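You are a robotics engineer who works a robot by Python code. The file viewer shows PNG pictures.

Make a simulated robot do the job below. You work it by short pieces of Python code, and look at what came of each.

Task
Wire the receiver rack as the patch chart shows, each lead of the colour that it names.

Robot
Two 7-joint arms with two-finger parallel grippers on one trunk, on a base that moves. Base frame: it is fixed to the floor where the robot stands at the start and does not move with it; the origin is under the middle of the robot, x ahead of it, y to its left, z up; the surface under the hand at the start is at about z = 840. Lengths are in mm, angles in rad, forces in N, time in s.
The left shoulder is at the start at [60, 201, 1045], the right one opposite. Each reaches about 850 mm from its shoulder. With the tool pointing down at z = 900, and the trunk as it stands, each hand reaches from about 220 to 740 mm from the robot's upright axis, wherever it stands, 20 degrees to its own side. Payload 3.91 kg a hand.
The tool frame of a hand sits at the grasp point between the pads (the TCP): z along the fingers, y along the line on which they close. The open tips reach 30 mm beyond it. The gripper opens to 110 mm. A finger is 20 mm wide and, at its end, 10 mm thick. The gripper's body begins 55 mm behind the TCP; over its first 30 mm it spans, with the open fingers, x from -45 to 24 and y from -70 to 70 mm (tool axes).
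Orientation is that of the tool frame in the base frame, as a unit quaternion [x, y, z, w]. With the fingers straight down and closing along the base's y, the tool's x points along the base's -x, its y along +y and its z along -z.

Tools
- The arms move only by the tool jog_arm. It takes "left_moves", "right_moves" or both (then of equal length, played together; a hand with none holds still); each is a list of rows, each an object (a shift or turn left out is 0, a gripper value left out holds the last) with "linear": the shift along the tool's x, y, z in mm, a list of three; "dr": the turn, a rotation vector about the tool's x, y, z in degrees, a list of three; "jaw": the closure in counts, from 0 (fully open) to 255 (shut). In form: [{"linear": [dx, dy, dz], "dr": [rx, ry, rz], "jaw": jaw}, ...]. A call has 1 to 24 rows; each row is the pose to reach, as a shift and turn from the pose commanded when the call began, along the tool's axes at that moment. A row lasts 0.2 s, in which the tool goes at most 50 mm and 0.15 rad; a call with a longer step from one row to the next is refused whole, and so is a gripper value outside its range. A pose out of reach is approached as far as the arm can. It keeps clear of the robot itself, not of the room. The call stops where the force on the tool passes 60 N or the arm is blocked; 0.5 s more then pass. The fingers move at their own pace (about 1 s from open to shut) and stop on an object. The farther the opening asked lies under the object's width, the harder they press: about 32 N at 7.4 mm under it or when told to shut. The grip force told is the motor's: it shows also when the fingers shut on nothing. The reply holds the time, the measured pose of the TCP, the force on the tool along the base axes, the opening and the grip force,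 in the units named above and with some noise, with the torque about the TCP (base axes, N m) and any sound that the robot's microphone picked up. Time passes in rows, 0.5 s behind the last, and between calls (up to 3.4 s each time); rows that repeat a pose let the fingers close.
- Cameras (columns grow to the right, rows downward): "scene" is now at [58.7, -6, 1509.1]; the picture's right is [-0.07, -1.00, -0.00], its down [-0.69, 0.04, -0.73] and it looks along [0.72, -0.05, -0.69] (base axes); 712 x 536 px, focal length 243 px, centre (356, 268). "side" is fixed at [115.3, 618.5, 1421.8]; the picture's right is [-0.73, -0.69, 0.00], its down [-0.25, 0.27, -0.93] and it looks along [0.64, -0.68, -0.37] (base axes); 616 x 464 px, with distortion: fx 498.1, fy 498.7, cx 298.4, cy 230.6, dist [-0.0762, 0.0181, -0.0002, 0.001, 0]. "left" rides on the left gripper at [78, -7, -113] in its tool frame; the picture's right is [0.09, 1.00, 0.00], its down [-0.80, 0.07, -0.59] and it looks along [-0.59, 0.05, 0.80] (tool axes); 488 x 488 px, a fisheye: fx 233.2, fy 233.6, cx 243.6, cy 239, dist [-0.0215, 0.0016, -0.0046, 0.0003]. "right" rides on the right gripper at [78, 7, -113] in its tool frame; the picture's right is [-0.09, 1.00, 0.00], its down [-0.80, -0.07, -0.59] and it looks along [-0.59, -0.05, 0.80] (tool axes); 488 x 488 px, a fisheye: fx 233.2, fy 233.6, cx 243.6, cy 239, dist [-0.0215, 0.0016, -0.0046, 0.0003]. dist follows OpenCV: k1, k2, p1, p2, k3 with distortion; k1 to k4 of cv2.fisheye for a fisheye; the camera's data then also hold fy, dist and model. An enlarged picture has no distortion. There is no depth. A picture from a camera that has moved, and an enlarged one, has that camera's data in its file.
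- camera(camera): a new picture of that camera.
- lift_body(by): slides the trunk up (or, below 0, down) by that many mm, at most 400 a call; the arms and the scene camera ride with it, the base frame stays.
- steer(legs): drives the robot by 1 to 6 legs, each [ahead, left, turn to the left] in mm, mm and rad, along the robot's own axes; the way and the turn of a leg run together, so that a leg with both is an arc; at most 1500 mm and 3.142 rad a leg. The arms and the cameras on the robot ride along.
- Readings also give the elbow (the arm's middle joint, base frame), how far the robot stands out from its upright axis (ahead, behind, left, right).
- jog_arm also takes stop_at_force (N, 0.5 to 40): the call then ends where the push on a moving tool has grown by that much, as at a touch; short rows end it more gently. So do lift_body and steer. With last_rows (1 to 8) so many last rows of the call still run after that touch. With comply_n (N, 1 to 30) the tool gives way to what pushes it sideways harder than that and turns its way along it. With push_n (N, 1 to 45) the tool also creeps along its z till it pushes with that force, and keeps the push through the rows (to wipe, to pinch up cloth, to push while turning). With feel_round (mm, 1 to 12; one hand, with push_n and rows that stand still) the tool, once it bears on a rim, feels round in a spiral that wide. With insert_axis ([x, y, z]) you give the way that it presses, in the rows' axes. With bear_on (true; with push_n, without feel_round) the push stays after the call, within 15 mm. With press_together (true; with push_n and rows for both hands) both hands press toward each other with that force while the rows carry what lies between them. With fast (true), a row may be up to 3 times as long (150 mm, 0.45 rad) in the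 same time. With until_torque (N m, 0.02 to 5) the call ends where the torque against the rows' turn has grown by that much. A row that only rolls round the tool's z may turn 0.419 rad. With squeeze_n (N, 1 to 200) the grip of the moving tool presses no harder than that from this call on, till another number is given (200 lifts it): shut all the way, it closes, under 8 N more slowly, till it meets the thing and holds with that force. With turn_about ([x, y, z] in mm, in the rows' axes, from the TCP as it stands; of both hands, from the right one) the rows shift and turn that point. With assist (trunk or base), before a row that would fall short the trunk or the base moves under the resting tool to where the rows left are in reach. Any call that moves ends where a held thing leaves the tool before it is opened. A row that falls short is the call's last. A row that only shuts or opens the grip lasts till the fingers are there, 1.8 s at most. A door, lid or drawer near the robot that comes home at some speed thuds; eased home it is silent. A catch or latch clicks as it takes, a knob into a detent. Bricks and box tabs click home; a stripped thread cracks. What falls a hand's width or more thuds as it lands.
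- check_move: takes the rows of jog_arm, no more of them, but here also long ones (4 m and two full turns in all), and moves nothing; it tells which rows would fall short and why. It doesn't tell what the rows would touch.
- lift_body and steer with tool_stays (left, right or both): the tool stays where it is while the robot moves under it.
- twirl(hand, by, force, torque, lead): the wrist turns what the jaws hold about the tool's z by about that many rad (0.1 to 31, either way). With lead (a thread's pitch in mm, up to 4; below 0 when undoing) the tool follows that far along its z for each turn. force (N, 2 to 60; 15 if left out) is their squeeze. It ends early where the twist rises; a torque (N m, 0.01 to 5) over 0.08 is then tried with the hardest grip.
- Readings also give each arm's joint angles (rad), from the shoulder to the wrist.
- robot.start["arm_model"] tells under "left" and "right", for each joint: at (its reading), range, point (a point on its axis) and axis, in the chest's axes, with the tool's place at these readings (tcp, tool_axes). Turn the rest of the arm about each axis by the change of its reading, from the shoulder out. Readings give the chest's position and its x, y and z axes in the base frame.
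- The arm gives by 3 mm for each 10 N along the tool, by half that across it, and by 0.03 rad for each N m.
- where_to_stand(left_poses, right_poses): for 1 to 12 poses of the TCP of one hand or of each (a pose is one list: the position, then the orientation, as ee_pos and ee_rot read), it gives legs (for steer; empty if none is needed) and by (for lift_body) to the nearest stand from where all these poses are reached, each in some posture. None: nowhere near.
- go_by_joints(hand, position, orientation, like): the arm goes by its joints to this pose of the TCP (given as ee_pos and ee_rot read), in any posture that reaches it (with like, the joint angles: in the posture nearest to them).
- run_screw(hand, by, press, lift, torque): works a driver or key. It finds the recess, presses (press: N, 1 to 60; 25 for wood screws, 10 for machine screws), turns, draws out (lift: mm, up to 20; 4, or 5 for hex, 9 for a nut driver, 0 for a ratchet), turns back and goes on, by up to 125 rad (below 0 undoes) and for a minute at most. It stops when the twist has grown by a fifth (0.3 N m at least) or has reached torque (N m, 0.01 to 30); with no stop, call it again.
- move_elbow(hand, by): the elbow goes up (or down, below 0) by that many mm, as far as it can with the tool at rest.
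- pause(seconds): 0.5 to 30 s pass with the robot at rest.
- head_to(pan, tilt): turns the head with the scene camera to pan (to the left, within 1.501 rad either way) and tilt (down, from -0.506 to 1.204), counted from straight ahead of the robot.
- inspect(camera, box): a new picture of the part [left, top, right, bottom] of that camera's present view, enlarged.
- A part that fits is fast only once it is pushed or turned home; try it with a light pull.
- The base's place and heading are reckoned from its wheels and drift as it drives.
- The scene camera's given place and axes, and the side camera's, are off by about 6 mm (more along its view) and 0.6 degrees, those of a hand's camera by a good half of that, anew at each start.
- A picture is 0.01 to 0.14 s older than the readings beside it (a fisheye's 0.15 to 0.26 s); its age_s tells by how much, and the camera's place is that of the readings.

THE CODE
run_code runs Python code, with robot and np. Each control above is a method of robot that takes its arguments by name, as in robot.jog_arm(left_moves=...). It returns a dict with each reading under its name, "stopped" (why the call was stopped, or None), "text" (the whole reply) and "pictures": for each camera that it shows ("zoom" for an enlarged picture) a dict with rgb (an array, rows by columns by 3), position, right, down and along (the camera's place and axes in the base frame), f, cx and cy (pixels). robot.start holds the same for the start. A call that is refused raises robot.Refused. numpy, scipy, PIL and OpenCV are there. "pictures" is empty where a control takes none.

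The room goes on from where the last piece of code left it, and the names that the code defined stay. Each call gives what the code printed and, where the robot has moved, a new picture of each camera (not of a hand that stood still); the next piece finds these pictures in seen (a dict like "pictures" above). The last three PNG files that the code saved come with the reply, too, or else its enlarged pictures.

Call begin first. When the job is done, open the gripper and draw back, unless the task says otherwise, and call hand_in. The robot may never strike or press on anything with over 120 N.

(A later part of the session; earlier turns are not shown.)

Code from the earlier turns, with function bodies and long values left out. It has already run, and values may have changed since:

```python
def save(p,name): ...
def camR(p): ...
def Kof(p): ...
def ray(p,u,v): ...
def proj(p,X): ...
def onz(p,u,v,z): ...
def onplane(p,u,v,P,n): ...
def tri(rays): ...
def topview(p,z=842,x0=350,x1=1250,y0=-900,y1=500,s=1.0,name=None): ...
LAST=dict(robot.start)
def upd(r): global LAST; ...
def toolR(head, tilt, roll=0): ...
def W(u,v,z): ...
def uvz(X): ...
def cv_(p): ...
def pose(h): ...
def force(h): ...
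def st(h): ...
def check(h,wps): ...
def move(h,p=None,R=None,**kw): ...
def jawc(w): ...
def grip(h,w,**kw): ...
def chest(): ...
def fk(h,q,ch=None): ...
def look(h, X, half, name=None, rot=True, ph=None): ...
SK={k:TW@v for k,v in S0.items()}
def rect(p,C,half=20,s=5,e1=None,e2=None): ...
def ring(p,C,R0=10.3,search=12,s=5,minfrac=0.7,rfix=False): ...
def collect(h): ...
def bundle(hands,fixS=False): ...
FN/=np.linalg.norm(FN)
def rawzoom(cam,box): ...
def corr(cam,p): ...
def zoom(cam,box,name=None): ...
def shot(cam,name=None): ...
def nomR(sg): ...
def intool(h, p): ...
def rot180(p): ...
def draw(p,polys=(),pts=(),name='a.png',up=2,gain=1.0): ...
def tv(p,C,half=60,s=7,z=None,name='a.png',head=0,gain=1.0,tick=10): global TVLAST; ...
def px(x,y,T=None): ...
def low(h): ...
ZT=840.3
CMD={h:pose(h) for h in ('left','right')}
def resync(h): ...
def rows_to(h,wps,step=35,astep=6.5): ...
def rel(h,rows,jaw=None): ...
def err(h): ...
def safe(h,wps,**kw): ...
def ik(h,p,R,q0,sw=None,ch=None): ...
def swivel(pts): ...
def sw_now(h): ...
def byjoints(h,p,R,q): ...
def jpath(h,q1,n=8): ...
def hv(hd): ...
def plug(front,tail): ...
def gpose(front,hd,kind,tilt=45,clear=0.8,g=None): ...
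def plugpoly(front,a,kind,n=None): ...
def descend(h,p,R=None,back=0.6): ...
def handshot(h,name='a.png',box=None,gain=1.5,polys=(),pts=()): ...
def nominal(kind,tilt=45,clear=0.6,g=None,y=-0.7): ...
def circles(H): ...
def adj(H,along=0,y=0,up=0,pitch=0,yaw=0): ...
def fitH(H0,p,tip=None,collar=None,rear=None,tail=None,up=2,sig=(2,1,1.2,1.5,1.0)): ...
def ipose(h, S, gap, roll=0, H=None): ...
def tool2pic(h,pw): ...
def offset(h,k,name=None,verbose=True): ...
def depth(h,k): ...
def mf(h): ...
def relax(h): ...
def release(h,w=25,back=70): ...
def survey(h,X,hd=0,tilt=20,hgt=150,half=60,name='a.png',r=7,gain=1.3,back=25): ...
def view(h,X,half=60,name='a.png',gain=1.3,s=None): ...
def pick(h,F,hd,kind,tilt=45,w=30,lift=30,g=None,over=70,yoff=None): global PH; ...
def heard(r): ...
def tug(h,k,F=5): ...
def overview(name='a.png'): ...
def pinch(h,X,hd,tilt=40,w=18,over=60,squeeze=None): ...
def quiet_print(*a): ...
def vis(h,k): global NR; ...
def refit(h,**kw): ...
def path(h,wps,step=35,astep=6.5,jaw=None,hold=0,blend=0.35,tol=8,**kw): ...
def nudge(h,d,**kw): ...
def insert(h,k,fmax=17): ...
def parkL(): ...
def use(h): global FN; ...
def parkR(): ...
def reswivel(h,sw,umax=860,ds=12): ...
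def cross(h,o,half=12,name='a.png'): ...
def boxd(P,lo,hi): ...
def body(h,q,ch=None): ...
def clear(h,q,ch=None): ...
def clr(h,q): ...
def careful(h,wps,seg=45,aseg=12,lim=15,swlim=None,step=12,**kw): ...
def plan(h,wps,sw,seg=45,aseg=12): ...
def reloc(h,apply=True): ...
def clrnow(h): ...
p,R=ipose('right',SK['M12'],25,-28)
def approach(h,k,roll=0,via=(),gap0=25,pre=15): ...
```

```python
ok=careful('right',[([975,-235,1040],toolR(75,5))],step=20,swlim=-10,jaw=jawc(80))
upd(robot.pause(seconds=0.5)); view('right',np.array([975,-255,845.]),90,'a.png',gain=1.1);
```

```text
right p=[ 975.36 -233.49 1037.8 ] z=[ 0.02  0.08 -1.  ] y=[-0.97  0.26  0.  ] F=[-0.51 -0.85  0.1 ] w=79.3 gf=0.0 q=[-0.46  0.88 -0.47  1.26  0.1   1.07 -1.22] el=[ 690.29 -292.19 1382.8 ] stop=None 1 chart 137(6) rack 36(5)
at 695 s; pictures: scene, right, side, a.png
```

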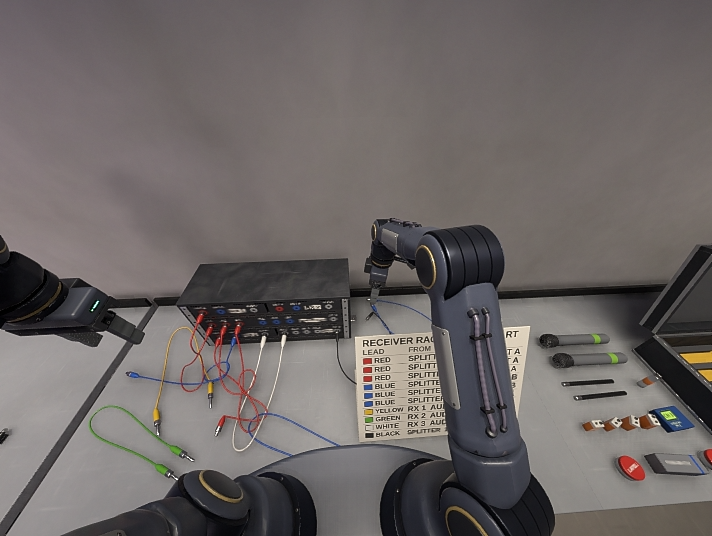

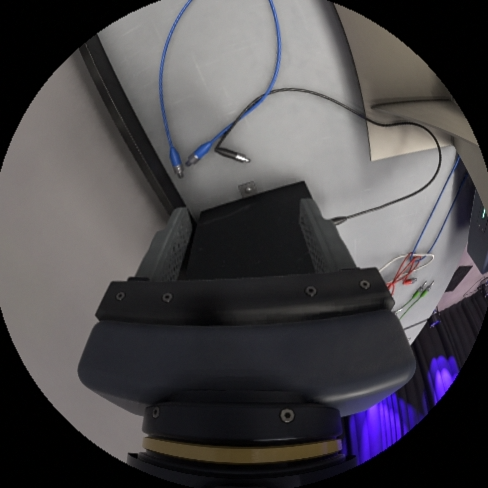

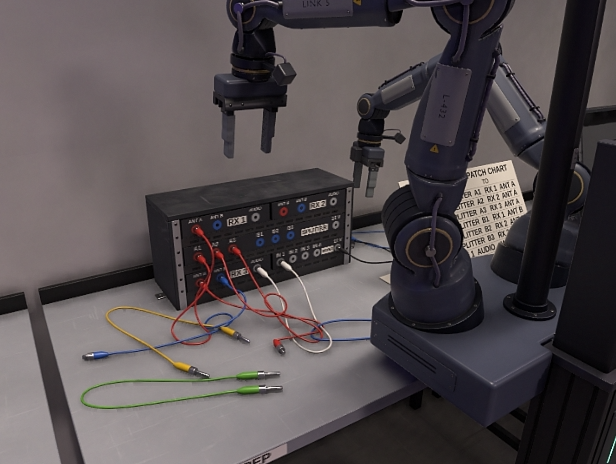

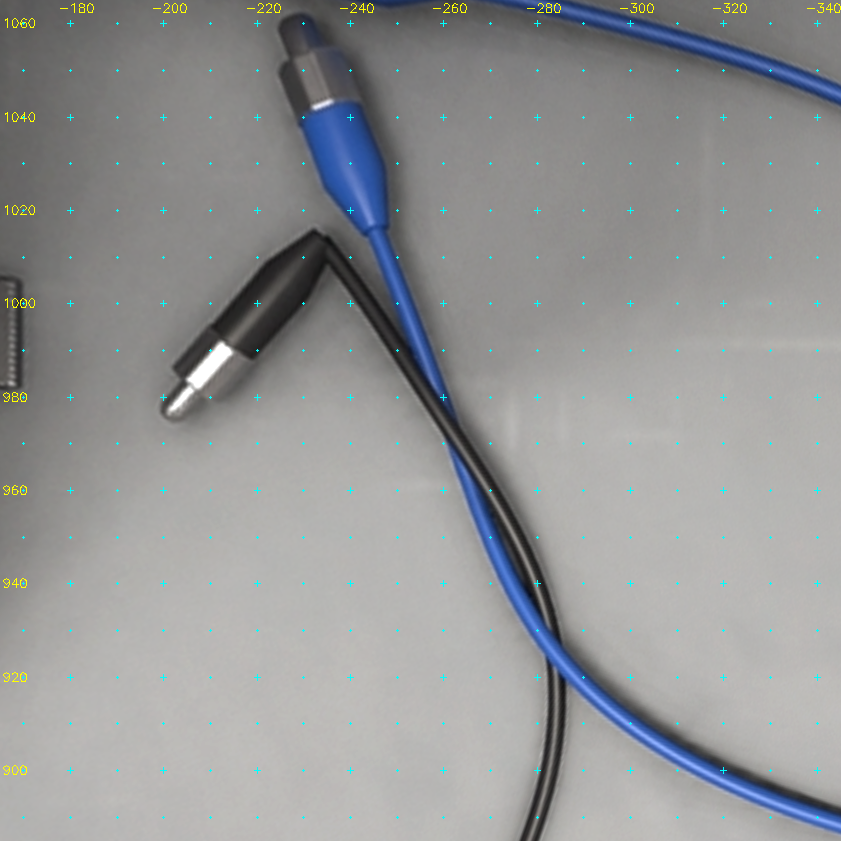

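```python
ok=careful('right',[([930,-340,1020],toolR(88,0))],step=20,swlim=-10,jaw=jawc(60))
upd(robot.pause(seconds=0.5)); view('right',np.array([900,-390,843.]),70,'a.png',gain=1.1);
p,R=gpose([880,-390,0],86,'cable',0,0.5); print(p); plan('right',[(p+[0,0,100],R),(p,R),(p+[20,-150,60],R)],sw_now('right'))
```

```text
right p=[ 931.13 -339.8  1021.8 ] z=[ 0. -0. -1.] y=[-1.    0.04 -0.  ] F=[-0.41  0.82  0.7 ] w=60.1 gf=0.1 q=[-0.35  0.73 -0.5   1.5  -0.03  0.96 -1.55] el=[ 672.78 -335.12 1407.2 ] stop=None -1 chart 96(6) rack 140(5)
[ 880.  -390.   870.8]
[ 905.2  -364.96  995.71] [-0.3   0.71 -0.51  1.61 -0.03  0.85 -1.58] 0 chart 72(6) rack 165(5)
[ 880.  -390.   970.8] [-0.25  0.69 -0.52  1.71 -0.03  0.75 -1.63] 0 chart 56(6) rack 191(5)
[ 880.   -390.    937.47] [-0.19  0.76 -0.48  1.72 -0.04  0.66 -1.62] 0 chart 70(2) rack 191(5)
[ 880.   -390.    904.13] [-0.14  0.83 -0.44  1.71 -0.04  0.59 -1.62] 0 chart 54(2) rack 185(3)
[ 880.  -390.   870.8] [-0.09  0.91 -0.41  1.7  -0.04  0.52 -1.62] 0 chart 43(2) rack 183(3)
[ 885.  -427.5  885.8] [-0.02  0.86 -0.42  1.66 -0.04  0.58 -1.7 ] 0 chart 50(2) rack 220(3)
[ 890.  -465.   900.8] [ 0.04  0.83 -0.43  1.6  -0.04  0.65 -1.79] 0 chart 58(2) rack 258(3)
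[ 895.  -502.5  915.8] [ 0.11  0.8  -0.42  1.53 -0.03  0.72 -1.86] 0 chart 66(2) rack 297(3)
[ 900.  -540.   930.8] [ 0.18  0.79 -0.42  1.44 -0.03  0.8  -1.93] 0 chart 75(2) rack 335(2)
at 698 s; pictures: scene, right, side, a.png
```

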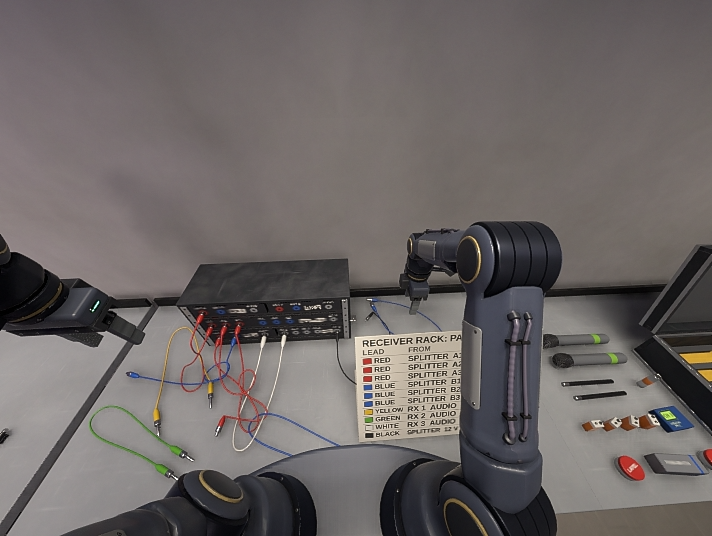

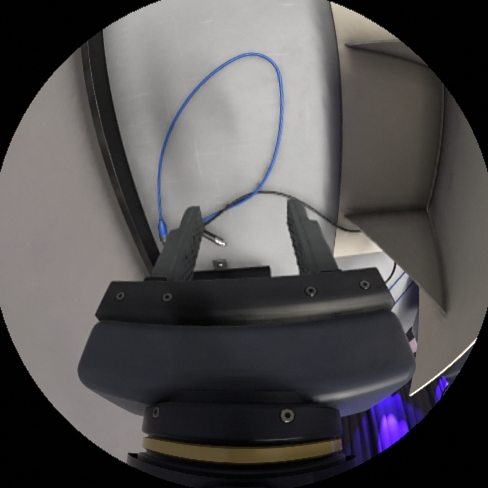

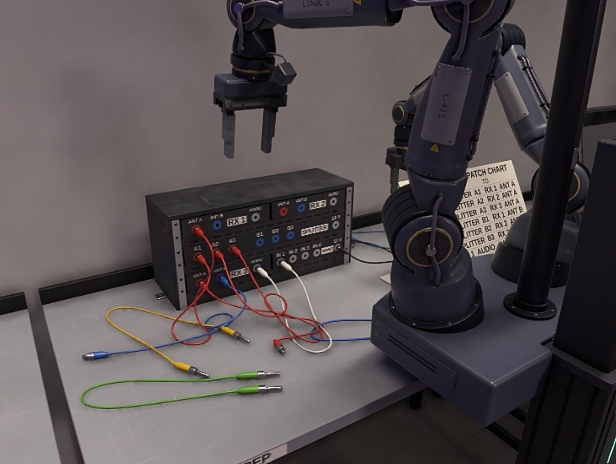

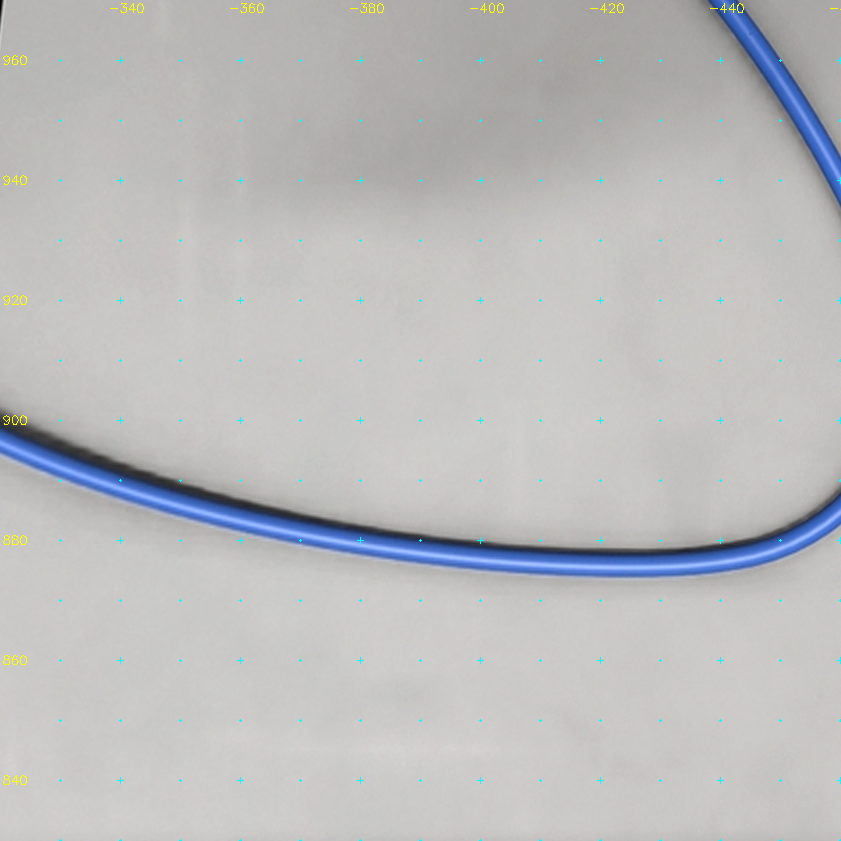

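```python
p,R=gpose([877.3,-395,0],85,'cable',0,0.5)
if careful('right',[(p+[10,0,120],R),(p+[0,0,45],R)],step=20,swlim=-8,jaw=jawc(20)):
    pinch('right',[877.3,-395],85,tilt=0,w=20,over=35)
    nudge('right',[0,0,15],step=5)
    careful('right',[(p+[15,-90,30],R),(p+[20,-170,40],R)],swlim=-8,stop_at_force=4)
    print(LAST['right_grip_width'])
zoom('scene',[340,270,500,370],'a.png');
```

```text
right p=[ 878.64 -396.21  916.  ] z=[ 0. -0. -1.] y=[-1.    0.09 -0.  ] F=[-0.05 -1.04 -0.4 ] w=20.5 gf=0.0 q=[-0.17  0.8  -0.49  1.73 -0.01  0.61 -1.64] el=[ 701.28 -367.06 1378.  ] stop=None 0 chart 58(2) rack 192(3)
STOPPED stopped in row 10 (right hand): the force on the tool changed by as much as
touch 840.4
width 3.0
right p=[ 898.17 -563.78  912.6 ] z=[-0. -0. -1.] y=[-1.    0.09  0.  ] F=[-0.56  0.58 -0.5 ] w=3.0 gf=32.1 q=[ 0.24  0.82 -0.41  1.4  -0.01  0.79 -1.97] el=[ 704.31 -458.77 1336.9 ] stop=None 0 chart 63(2) rack 350(2)
3.0
at 719 s; pictures: scene, right, side, a.png
```

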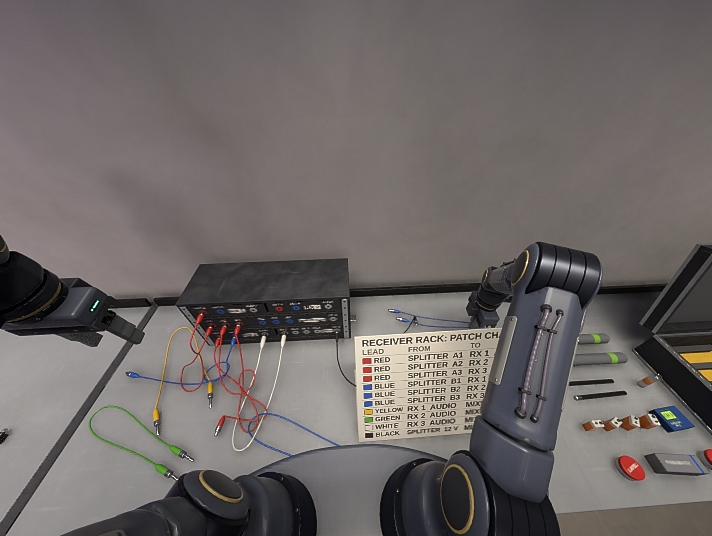

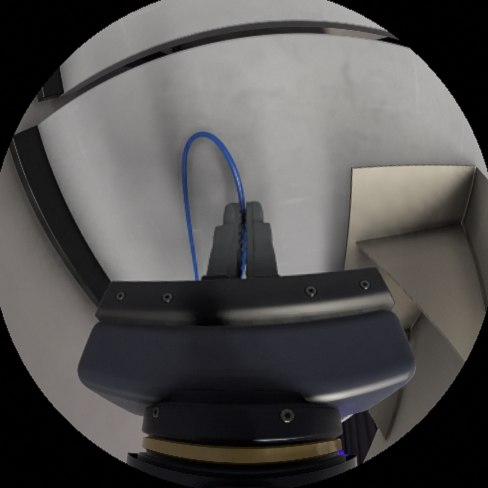

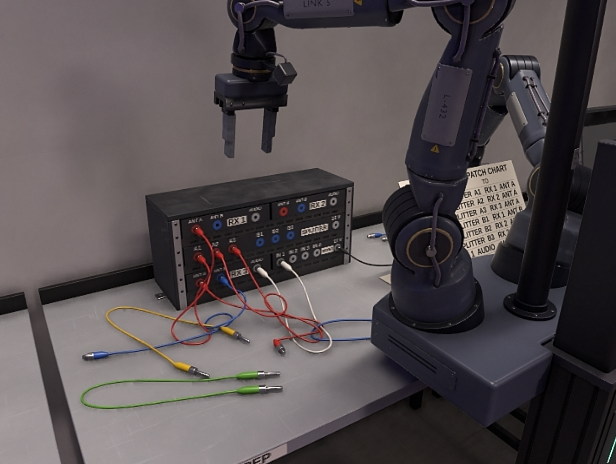

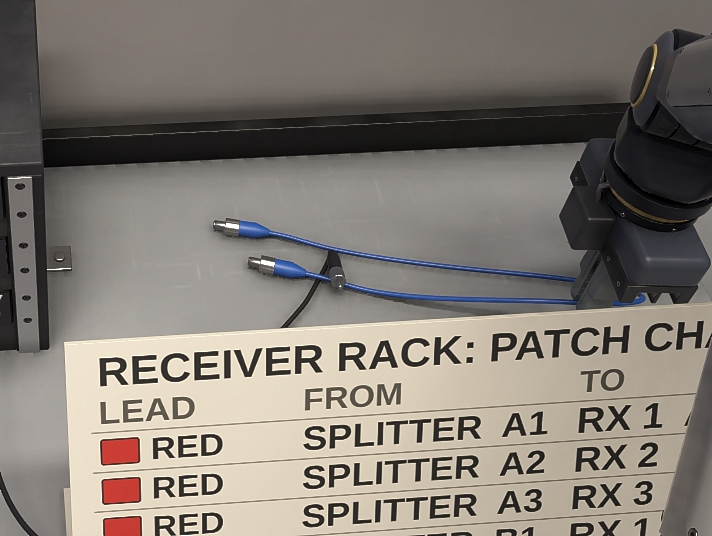

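```python
careful('right',[([915,-540,1000],None),([930,-450,1090],None)],stop_at_force=2.5)
zoom('scene',[350,260,470,350],'a.png');
careful('right',[([935,-420,1140],None)],stop_at_force=2.5)
zoom('scene',[350,260,470,350],'b.png');
```

```text
right p=[ 929.89 -450.3  1088.5 ] z=[-0.    0.01 -1.  ] y=[-1.    0.09  0.  ] F=[-0.44 -0.32 -0.6 ] w=3.0 gf=31.6 q=[-0.14  0.59 -0.45  1.34 -0.1   1.18 -1.67] el=[ 642.7  -394.59 1412.5 ] stop=None -6 chart 107(6) rack 259(5)
right p=[ 934.35 -419.49 1141.1 ] z=[-0.    0.01 -1.  ] y=[-1.    0.09  0.  ] F=[-0.1   0.39 -0.8 ] w=3.0 gf=32.1 q=[-0.22  0.55 -0.43  1.27 -0.12  1.32 -1.59] el=[ 632.3  -384.72 1425.7 ] stop=None -8 chart 138(6) rack 252(5)
at 735 s; pictures: scene, right, side, a.png, b.png
```

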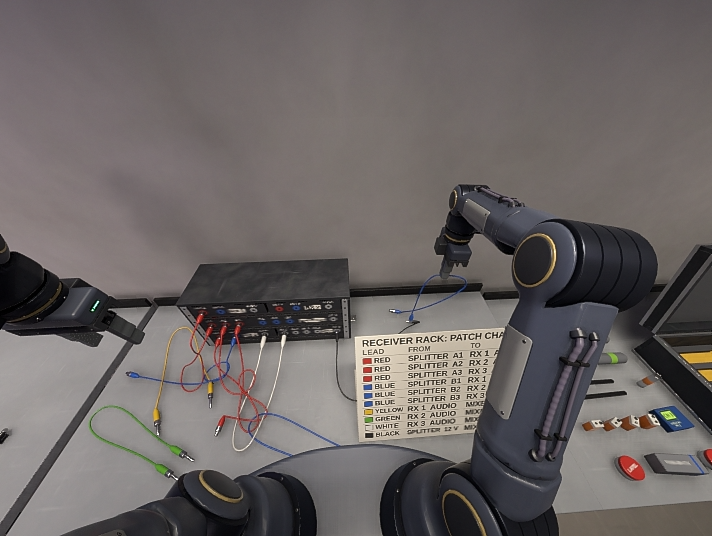

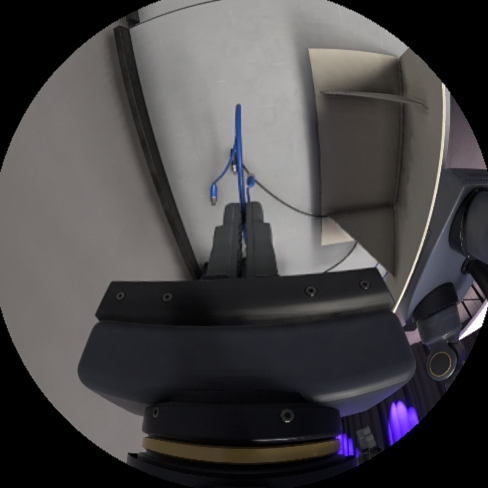

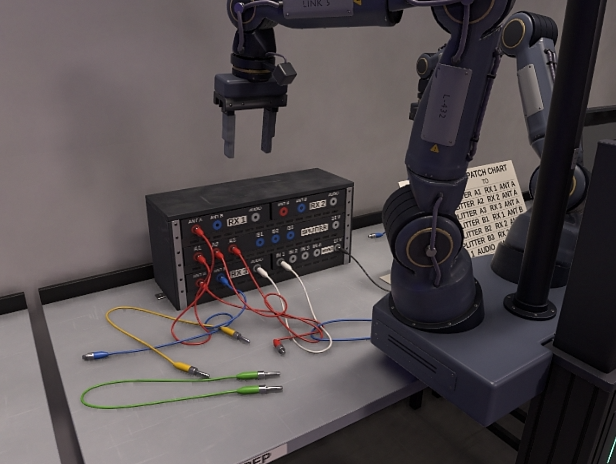

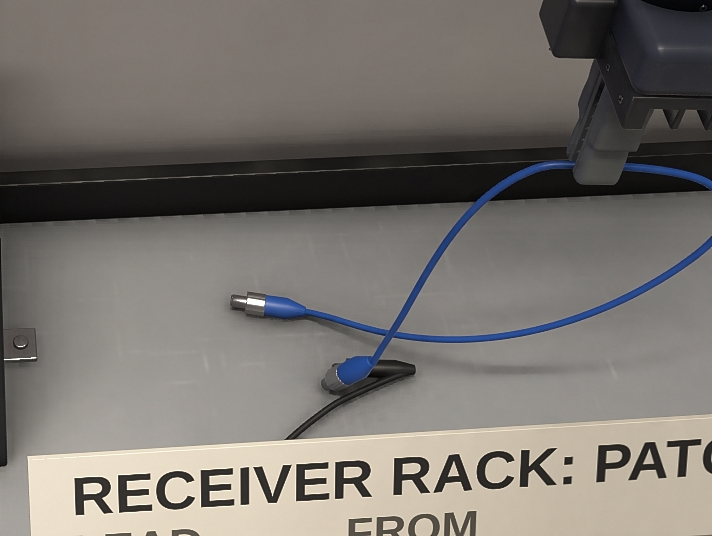

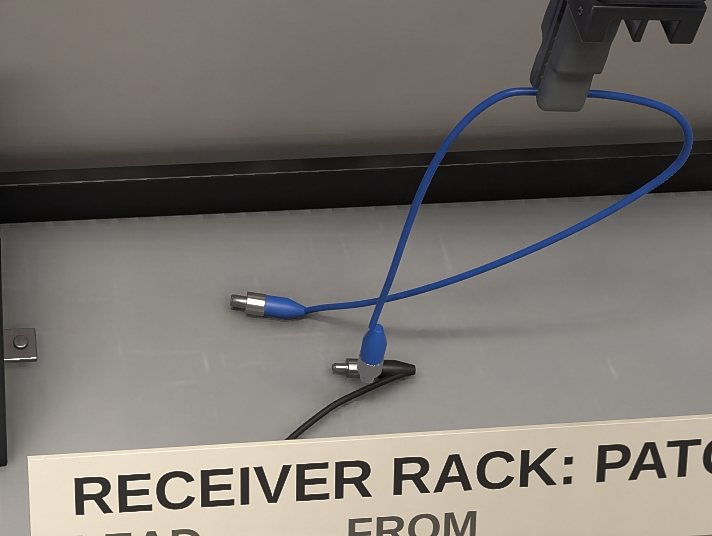

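```python
WB=[([900,-400,1230],toolR(85,0)),([860,-370,1330],toolR(85,0))]
plan('right',WB,sw_now('right'))
careful('right',WB,stop_at_force=3); upd(robot.pause(seconds=1.5))
zoom('scene',[340,200,520,350],'a.png'); zoom('side',[330,60,480,280],'b.png');
```

```text
[ 923.18 -413.22 1170.26] [-0.29  0.51 -0.48  1.26 -0.12  1.38 -1.59] 0 chart 153(6) rack 263(5)
[ 911.59 -406.61 1200.13] [-0.36  0.47 -0.53  1.24 -0.12  1.45 -1.58] 0 chart 171(6) rack 277(5)
[ 900. -400. 1230.] [-0.44  0.43 -0.59  1.22 -0.11  1.52 -1.57] 0 chart 193(6) rack 293(5)
[ 886.67 -390.   1263.33] [-0.53  0.41 -0.65  1.18 -0.11  1.61 -1.56] 0 chart 219(0) rack 312(5)
[ 873.33 -380.   1296.67] [-0.62  0.39 -0.71  1.12 -0.1   1.7  -1.54] 0 chart 219(0) rack 334(5)
[ 860. -370. 1330.] [-0.69  0.38 -0.75  1.05 -0.1   1.8  -1.52] 0 chart 219(0) rack 357(5)
right p=[ 858.12 -369.8  1330.4 ] z=[ 0.  0. -1.] y=[-1.    0.09  0.  ] F=[-0.1  -0.02 -0.4 ] w=3.0 gf=31.8 q=[-0.51  0.33 -0.43  1.06 -0.22  1.81 -1.43] el=[ 553.89 -385.67 1462.6 ] stop=None -17 chart 219(0) rack 357(5)
at 753 s; pictures: scene, right, side, a.png, b.png
```

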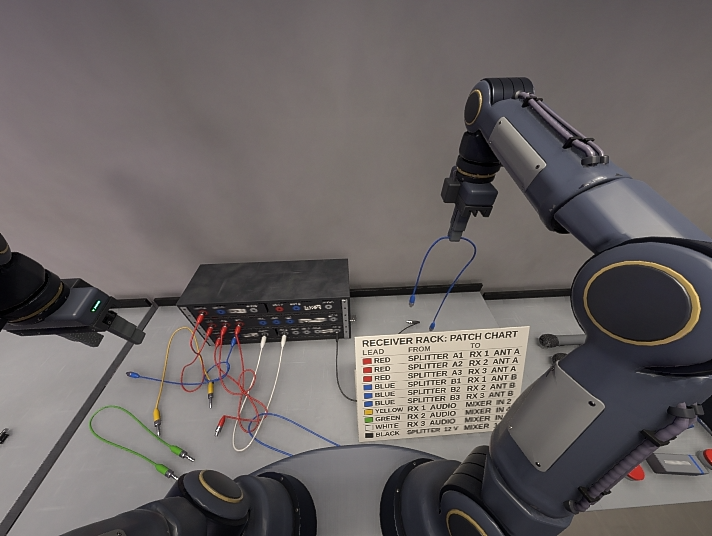

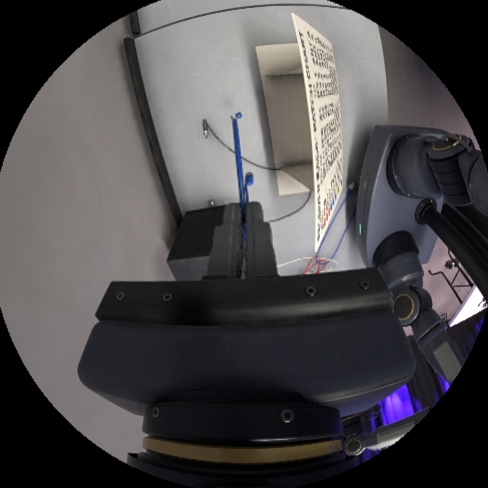

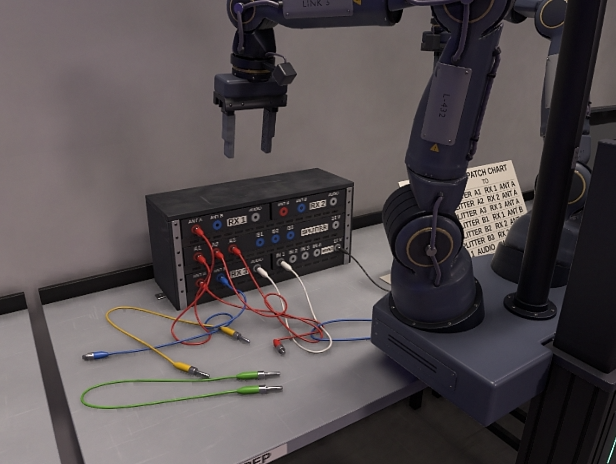

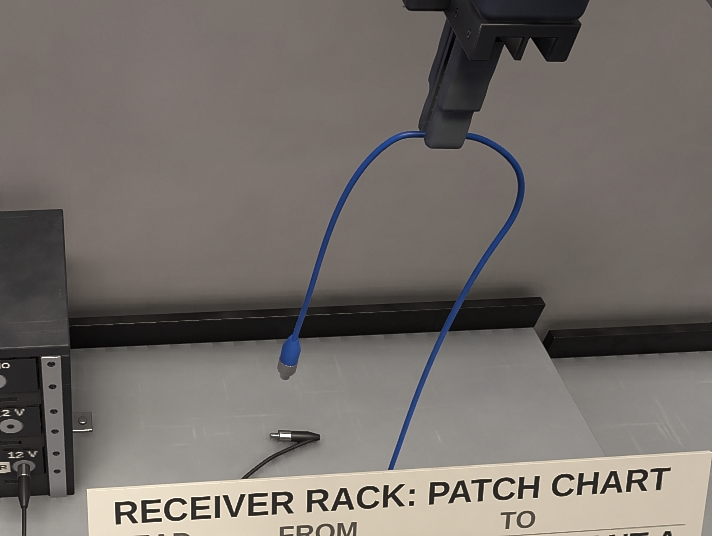

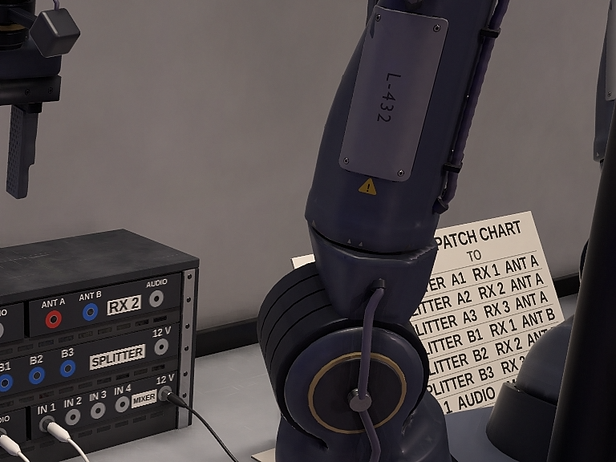

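```python
ps=shot('scene')
for a in ((411,307),(431,332)): print(onplane(ps,*a,np.array([858,0,0.]),np.array([1.,0,0])))
WB=[([835,-300,1345],toolR(85,0)),([825,10,1345],toolR(85,0))]
print(check('right',WB)); plan('right',WB,sw_now('right')); print(st('left'))
```

```text
[ 858.   -304.5  1070.41]
[ 858.   -388.91  936.9 ]
right hand would fall short: row 4 (row 4: joint 6 at its end (1 is at the shoulder); short by 18.0 mm and 0.0 rad; no clear posture reaches the last pose from here; it does with the base 100.0 mm ahead and 0.0 to the left; it does with the tool turned by [0.122, -0.227, 0.0] rad about the base axes; with assist the robot looks for a place from which the rows are in reach)
[ 847.17 -334.97 1337.57] [-0.61  0.32 -0.44  1.09 -0.22  1.82 -1.34] 0 chart 219(0) rack 348(5)
[ 835. -300. 1345.] [-0.7   0.32 -0.43  1.1  -0.21  1.84 -1.24] 0 chart 219(0) rack 341(5)
[ 833.57 -255.71 1345.  ] [-0.71  0.36 -0.34  1.08 -0.21  1.84 -1.13] 0 chart 219(0) rack 329(5)
[ 832.14 -211.43 1345.  ] [-0.73  0.42 -0.24  1.04 -0.22  1.85 -1.02] 0 chart 219(0) rack 322(5)
[ 830.71 -167.14 1345.  ] [-0.75  0.49 -0.16  0.98 -0.22  1.87 -0.92] 0 chart 219(0) rack 320(5)
[ 829.29 -122.86 1345.  ] [-0.77  0.58 -0.1   0.89 -0.23  1.89 -0.84] 0 chart 219(0) rack 320(5)
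[ 827.86  -78.57 1345.  ] [-0.8   0.68 -0.04  0.77 -0.24  1.93 -0.76] 0 chart 219(0) rack 320(5)
[ 826.43  -34.29 1345.  ] [-0.84  0.81 -0.    0.6  -0.25  1.99 -0.71] 0 chart 215(0) rack 320(5)
[ 825.   10. 1345.] [-0.88  0.9   0.02  0.5  -0.26  1.99 -0.65] 11 chart 211(0) rack 315(6)
left p=[ 695.66  254.85 1260.4 ] z=[ 0.18  0.   -0.98] y=[-0.  1.  0.] F=[ 0.49  0.12 -0.7 ] w=59.7 gf=0.1 q=[ 0.99 -0.36  0.47  1.75 -0.05  1.38 -0.55] el=[ 390.04   91.95 1473.7 ] stop=None
at 756 s; pictures: scene, side
```

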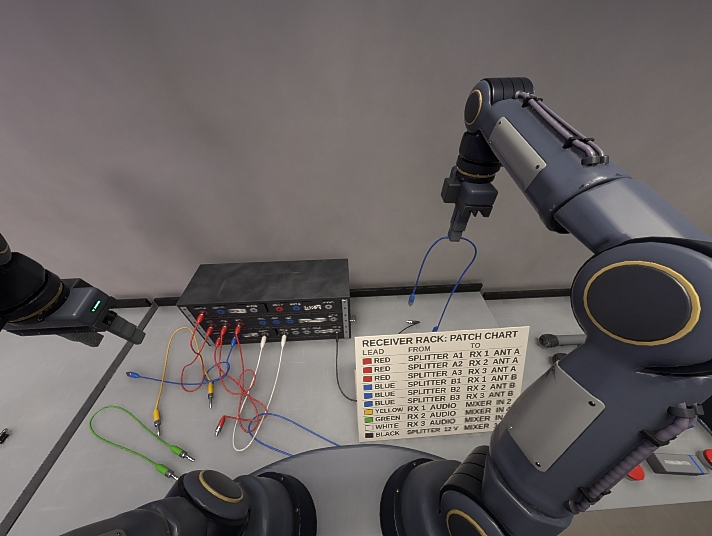

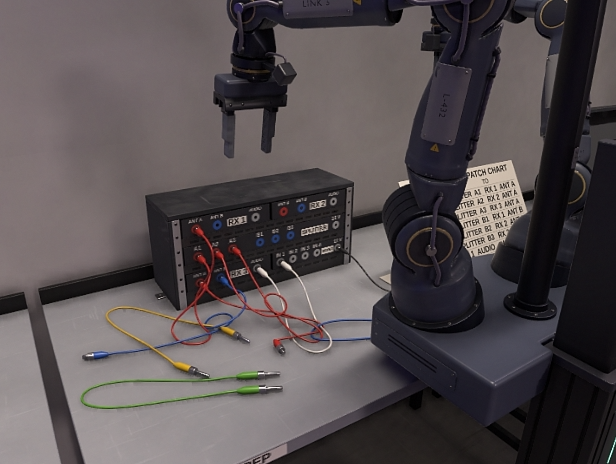

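```python
WB=[([835,-300,1340],toolR(85,0)),([830,-120,1335],toolR(85,0)),([830,-42,1315],toolR(85,0)),([850,-42,1245],toolR(85,0))]
ok=careful('right',WB,stop_at_force=3); upd(robot.pause(seconds=2)); zoom('side',[250,130,420,330],'a.png')
WC=[([845,-42,1226],toolR(85,0)),([805,-42,1195],toolR(85,0)),([790,-38,1100],toolR(75,0)),([750,-30,1050],toolR(60,0)),([700,-25,950],toolR(45,0))]
plan('right',WC,sw_now('right')); print(check('right',WC))
```

```text
right p=[ 849.14  -42.81 1245.5 ] z=[ 0.01 -0.   -1.  ] y=[-1.    0.09 -0.01] F=[ 0.61  0.05 -0.4 ] w=3.0 gf=31.8 q=[-0.88  0.75 -0.24  1.01 -0.11  1.62 -0.78] el=[ 602.42 -245.82 1432.5 ] stop=None -7 chart 216(6) rack 220(5)
[ 845.  -42. 1226.] [-0.87  0.75 -0.24  1.07 -0.11  1.56 -0.78] 0 chart 200(6) rack 201(5)
[ 825.   -42.  1210.5] [-0.91  0.7  -0.24  1.2  -0.11  1.49 -0.75] 0 chart 185(6) rack 186(5)
[ 805.  -42. 1195.] [-0.94  0.67 -0.24  1.31 -0.11  1.42 -0.72] 0 chart 171(6) rack 174(5)
[ 800.    -40.67 1163.33] [-0.93  0.68 -0.23  1.4  -0.12  1.32 -0.64] 0 chart 147(6) rack 145(5)
[ 795.    -39.33 1131.67] [-0.92  0.7  -0.22  1.47 -0.12  1.22 -0.57] 0 chart 118(7) rack 116(5)
[ 790.  -38. 1100.] [-0.91  0.73 -0.21  1.54 -0.13  1.13 -0.49] 0 chart 87(7) rack 89(5)
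[ 770.  -34. 1075.] [-0.93  0.74 -0.19  1.62 -0.14  1.04 -0.32] 0 chart 67(7) rack 82(5)
[ 750.  -30. 1050.] [-0.94  0.76 -0.17  1.7  -0.15  0.95 -0.13] 0 chart 62(7) rack 85(5)
[ 733.33  -28.33 1016.67] [-0.95  0.8  -0.15  1.77 -0.17  0.84  0.  ] 0 chart 63(7) rack 93(5)
[716.67 -26.67 983.33] [-0.95  0.86 -0.14  1.83 -0.19  0.73  0.14] 0 chart 60(6) rack 111(5)
[700. -25. 950.] [-0.96  0.92 -0.12  1.88 -0.22  0.62  0.29] 0 chart 59(6) rack 129(5)
every row is in reach
at 785 s; pictures: scene, right, side, a.png
```

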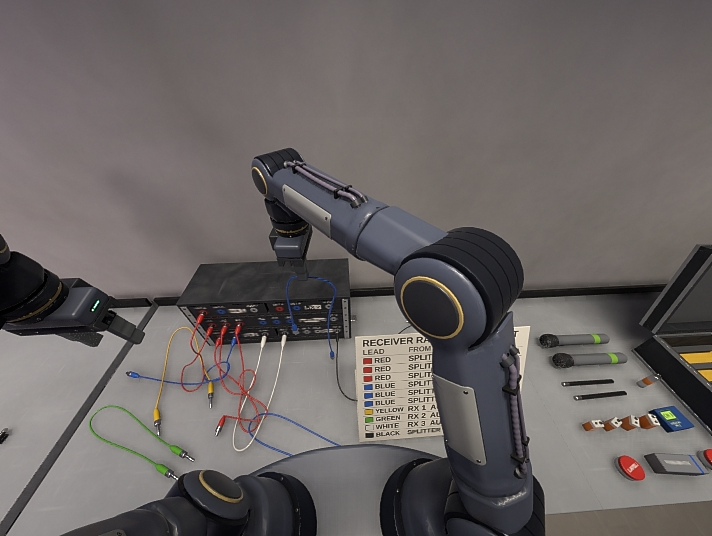

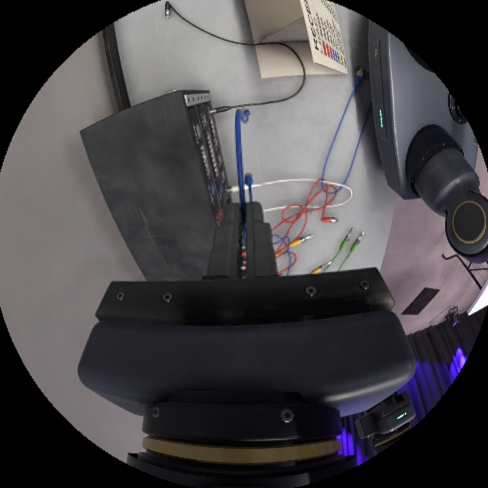

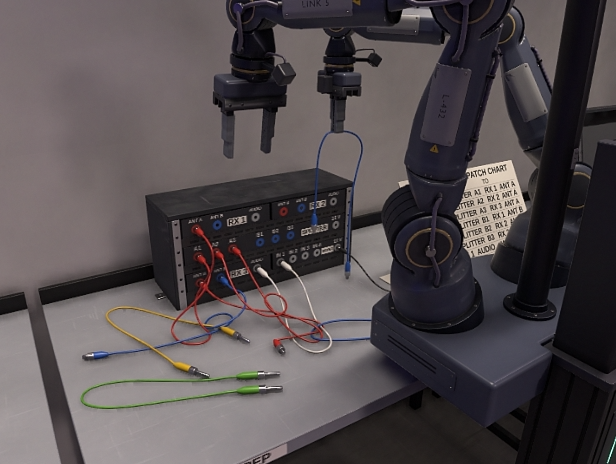

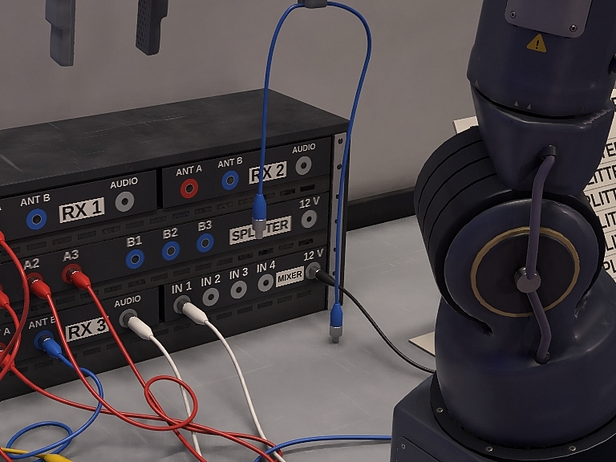

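```python
ps=shot('scene'); pd=shot('side'); print(tri([ray(ps,333,359),ray(pd,347,278)]),tri([ray(ps,297,334),ray(pd,314,233)]))
nudge('right',[0,22,0],step=2); upd(robot.pause(seconds=3))
WC=[([845,-20,1226],toolR(85,0)),([800,-20,1195],toolR(85,0)),([790,-22,1100],toolR(80,0)),([750,-25,1050],toolR(65,0)),([700,-25,945],toolR(50,0))]
ok=careful('right',WC,stop_at_force=3)
zoom('side',[250,180,420,360],'a.png');
```

```text
(array([831.17, -74.89, 852.79]), [3.1877486455816393, 3.1877486455815904]) (array([843.69,  19.07, 989.92]), [2.5776741156534544, 2.577674115653449])
right p=[700.66 -25.31 947.2 ] z=[-0.    0.01 -1.  ] y=[-0.77  0.64  0.01] F=[-0.68 -0.17  0.3 ] w=3.0 gf=31.8 q=[-1.13  0.96 -0.33  1.89  0.1   0.6  -0.07] el=[ 580.25 -157.15 1408.3 ] stop=None 3 chart 61(6) rack 128(5)
at 811 s; pictures: scene, right, side, a.png
```

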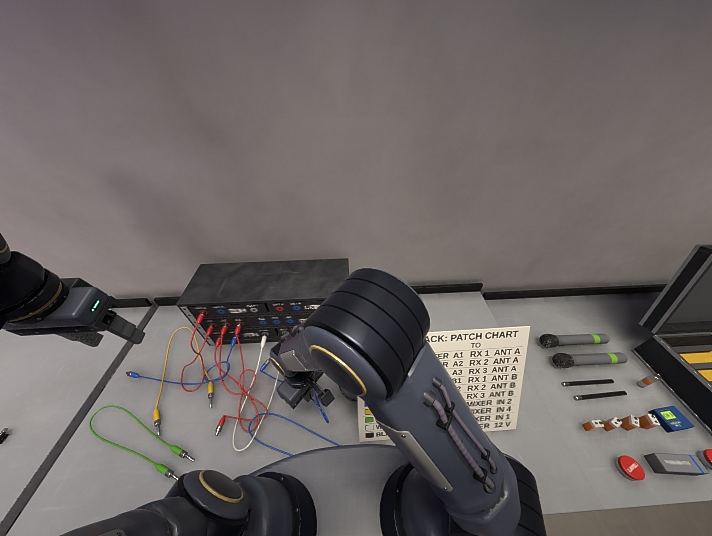

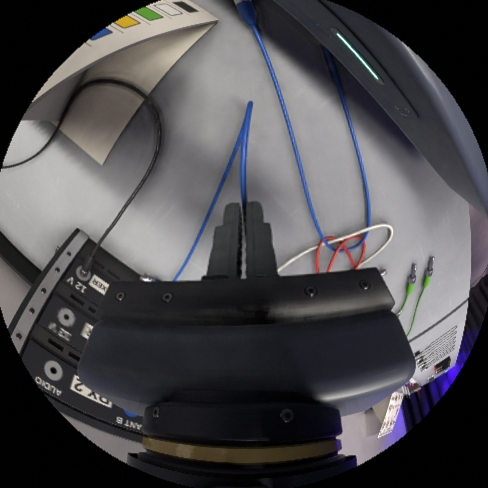

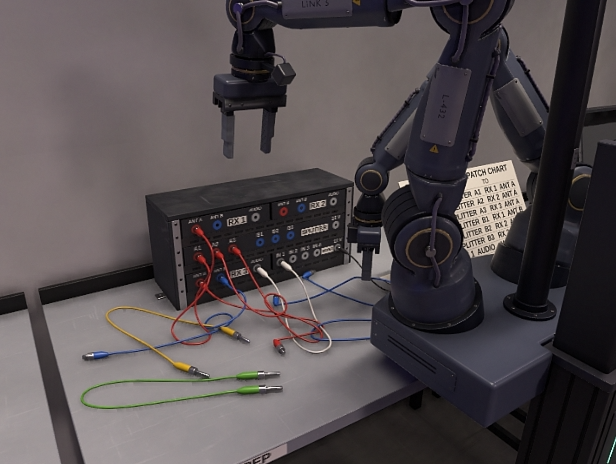

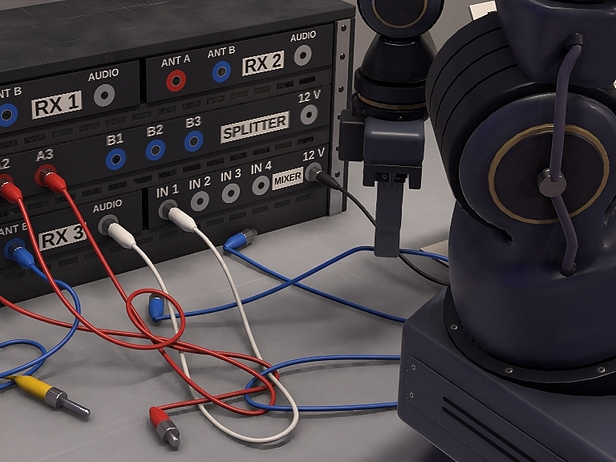

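```python
careful('right',[([690,-35,915],toolR(50,0))],stop_at_force=3); grip('right',25); 
careful('right',[([720,-25,1040],toolR(50,0)),([800,-40,1150],toolR(60,0)),([900,-240,1170],toolR(80,0))],step=20,jaw=jawc(60))
reswivel('right',0,umax=1000)
careful('right',[([960,-290,1020],toolR(88,5))],step=20,swlim=-8)
upd(robot.pause(seconds=0.5)); view('right',np.array([945,-335,846.]),60,'a.png',gain=1.1);
```

```text
right p=[690.94 -35.47 914.1 ] z=[ 0.01  0.   -1.  ] y=[-0.76  0.65 -0.  ] F=[0.39 0.92 0.1 ] w=3.0 gf=32.0 q=[-1.11  1.03 -0.31  1.93  0.11  0.48 -0.06] el=[ 586.14 -142.79 1394.7 ] stop=None 3 chart 54(6) rack 139(5)
right p=[ 902.02 -241.11 1169.6 ] z=[-0.01 -0.01 -1.  ] y=[-0.99  0.17  0.  ] F=[-0.27 -0.17  0.5 ] w=60.0 gf=0.0 q=[-0.61  0.56 -0.42  1.36 -0.13  1.35 -1.11] el=[ 607.19 -324.31 1446.8 ] stop=None -8 chart 141(6) rack 155(5)
0 [-0.74  0.6  -0.63  1.36 -0.    1.34 -1.21] 0.0 dev 2.0
right p=[ 900.32 -240.92 1169.3 ] z=[-0.01 -0.   -1.  ] y=[-0.98  0.17  0.  ] F=[ 0.17 -0.27  0.4 ] w=60.0 gf=0.0 q=[-0.75  0.61 -0.66  1.36  0.01  1.34 -1.21] el=[ 598.56 -293.89 1449.  ] stop=None 1
right p=[ 959.21 -291.34 1019.9 ] z=[ 0.    0.09 -1.  ] y=[-1.    0.03  0.  ] F=[0.34 0.29 0.  ] w=60.0 gf=0.0 q=[-0.39  0.83 -0.51  1.37  0.13  1.02 -1.58] el=[ 688.69 -315.06 1385.8 ] stop=None 1 chart 125(6) rack 94(5)
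at 832 s; pictures: scene, right, side, a.png
```

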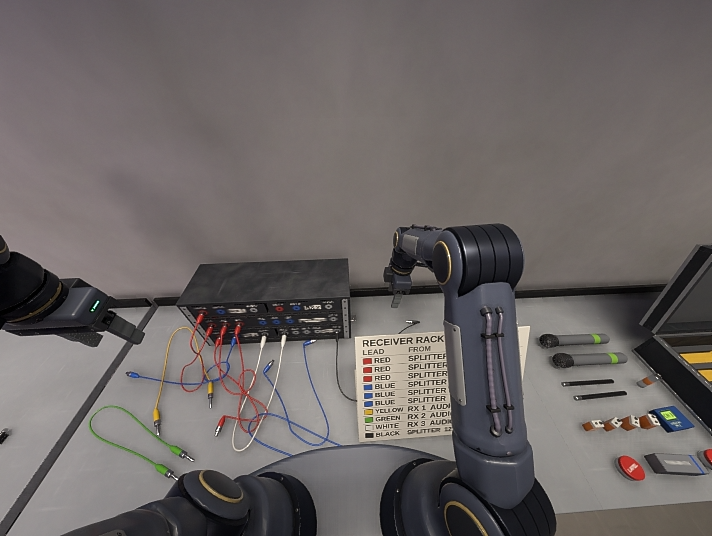

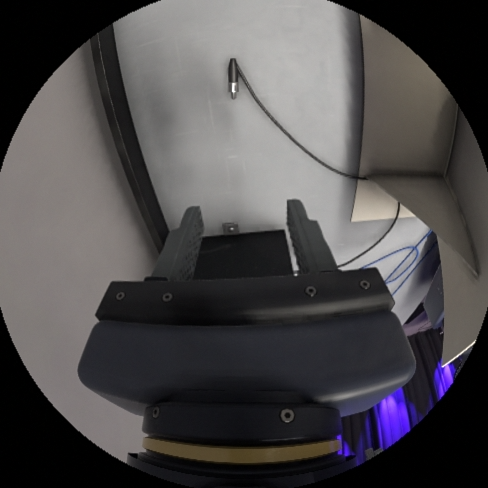

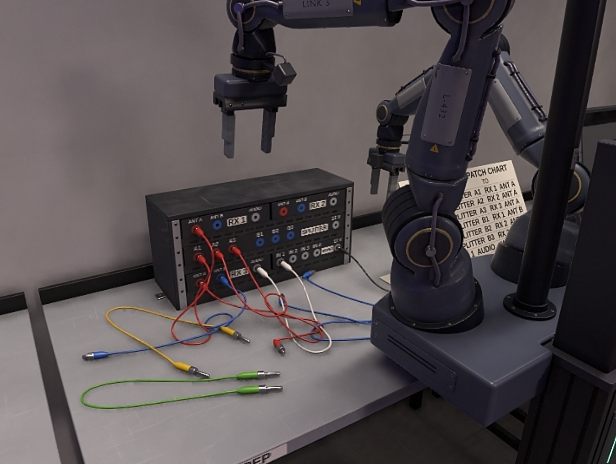

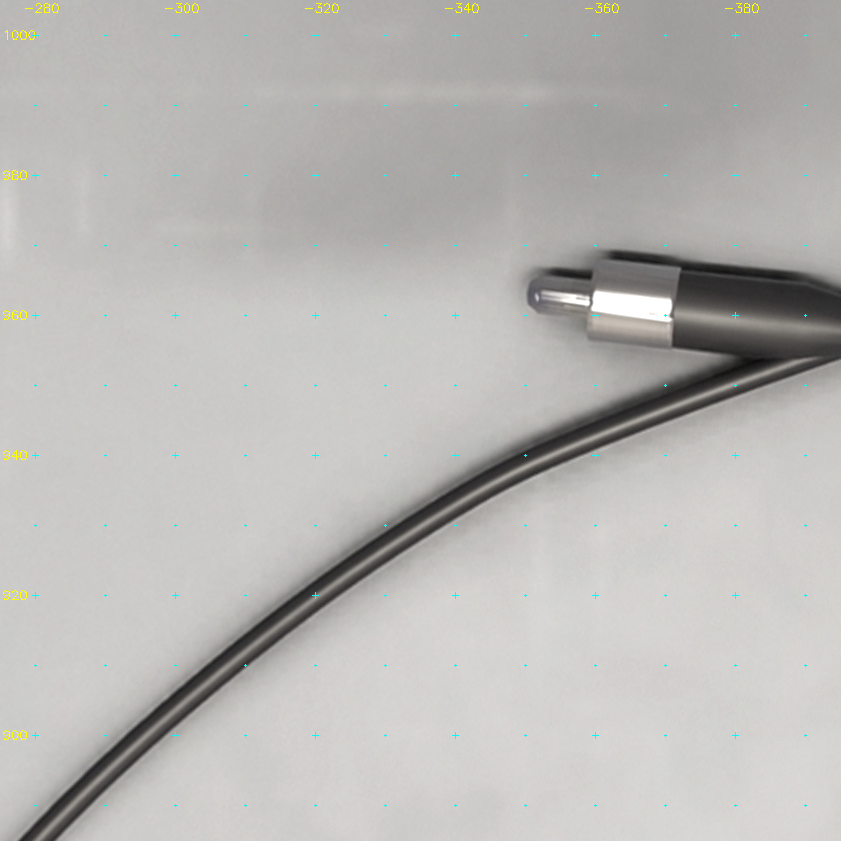

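```python
F=px(597,300); hd=85.5; print(F)
Rv=toolR(hd,0); G=F+hv(hd)*22; p=np.array([G[0]+1.0,G[1],ZT+30.8])
if careful('right',[(p+[0,0,90],Rv),(p+[0,0,25],Rv)],step=15,swlim=-8,jaw=jawc(17)):
    descend('right',p,Rv,back=0.8)
    nudge('right',-hv(hd)*25,step=2.5); pv=handshot('right','a.png',box=[184,130,304,250],gain=1.1)
    grip('right',0); print(LAST['right_grip_width']); handshot('right','b.png',box=[184,130,304,250],gain=1.1)
```

```text
[ 962.14 -360.29  846.  ]
right p=[ 963.97 -336.33  896.2 ] z=[ 0.  0. -1.] y=[-1.    0.08 -0.  ] F=[0.22 0.78 0.6 ] w=16.7 gf=0.1 q=[-0.25  1.05 -0.52  1.37  0.14  0.77 -1.61] el=[ 741.63 -314.09 1325.9 ] stop=None 6 chart 94(2) rack 131(3)
STOPPED stopped in row 10 (right hand): the force on the tool changed by as much as
touch 840.7
10.7
at 845 s; pictures: scene, right, side, a.png, b.png
```

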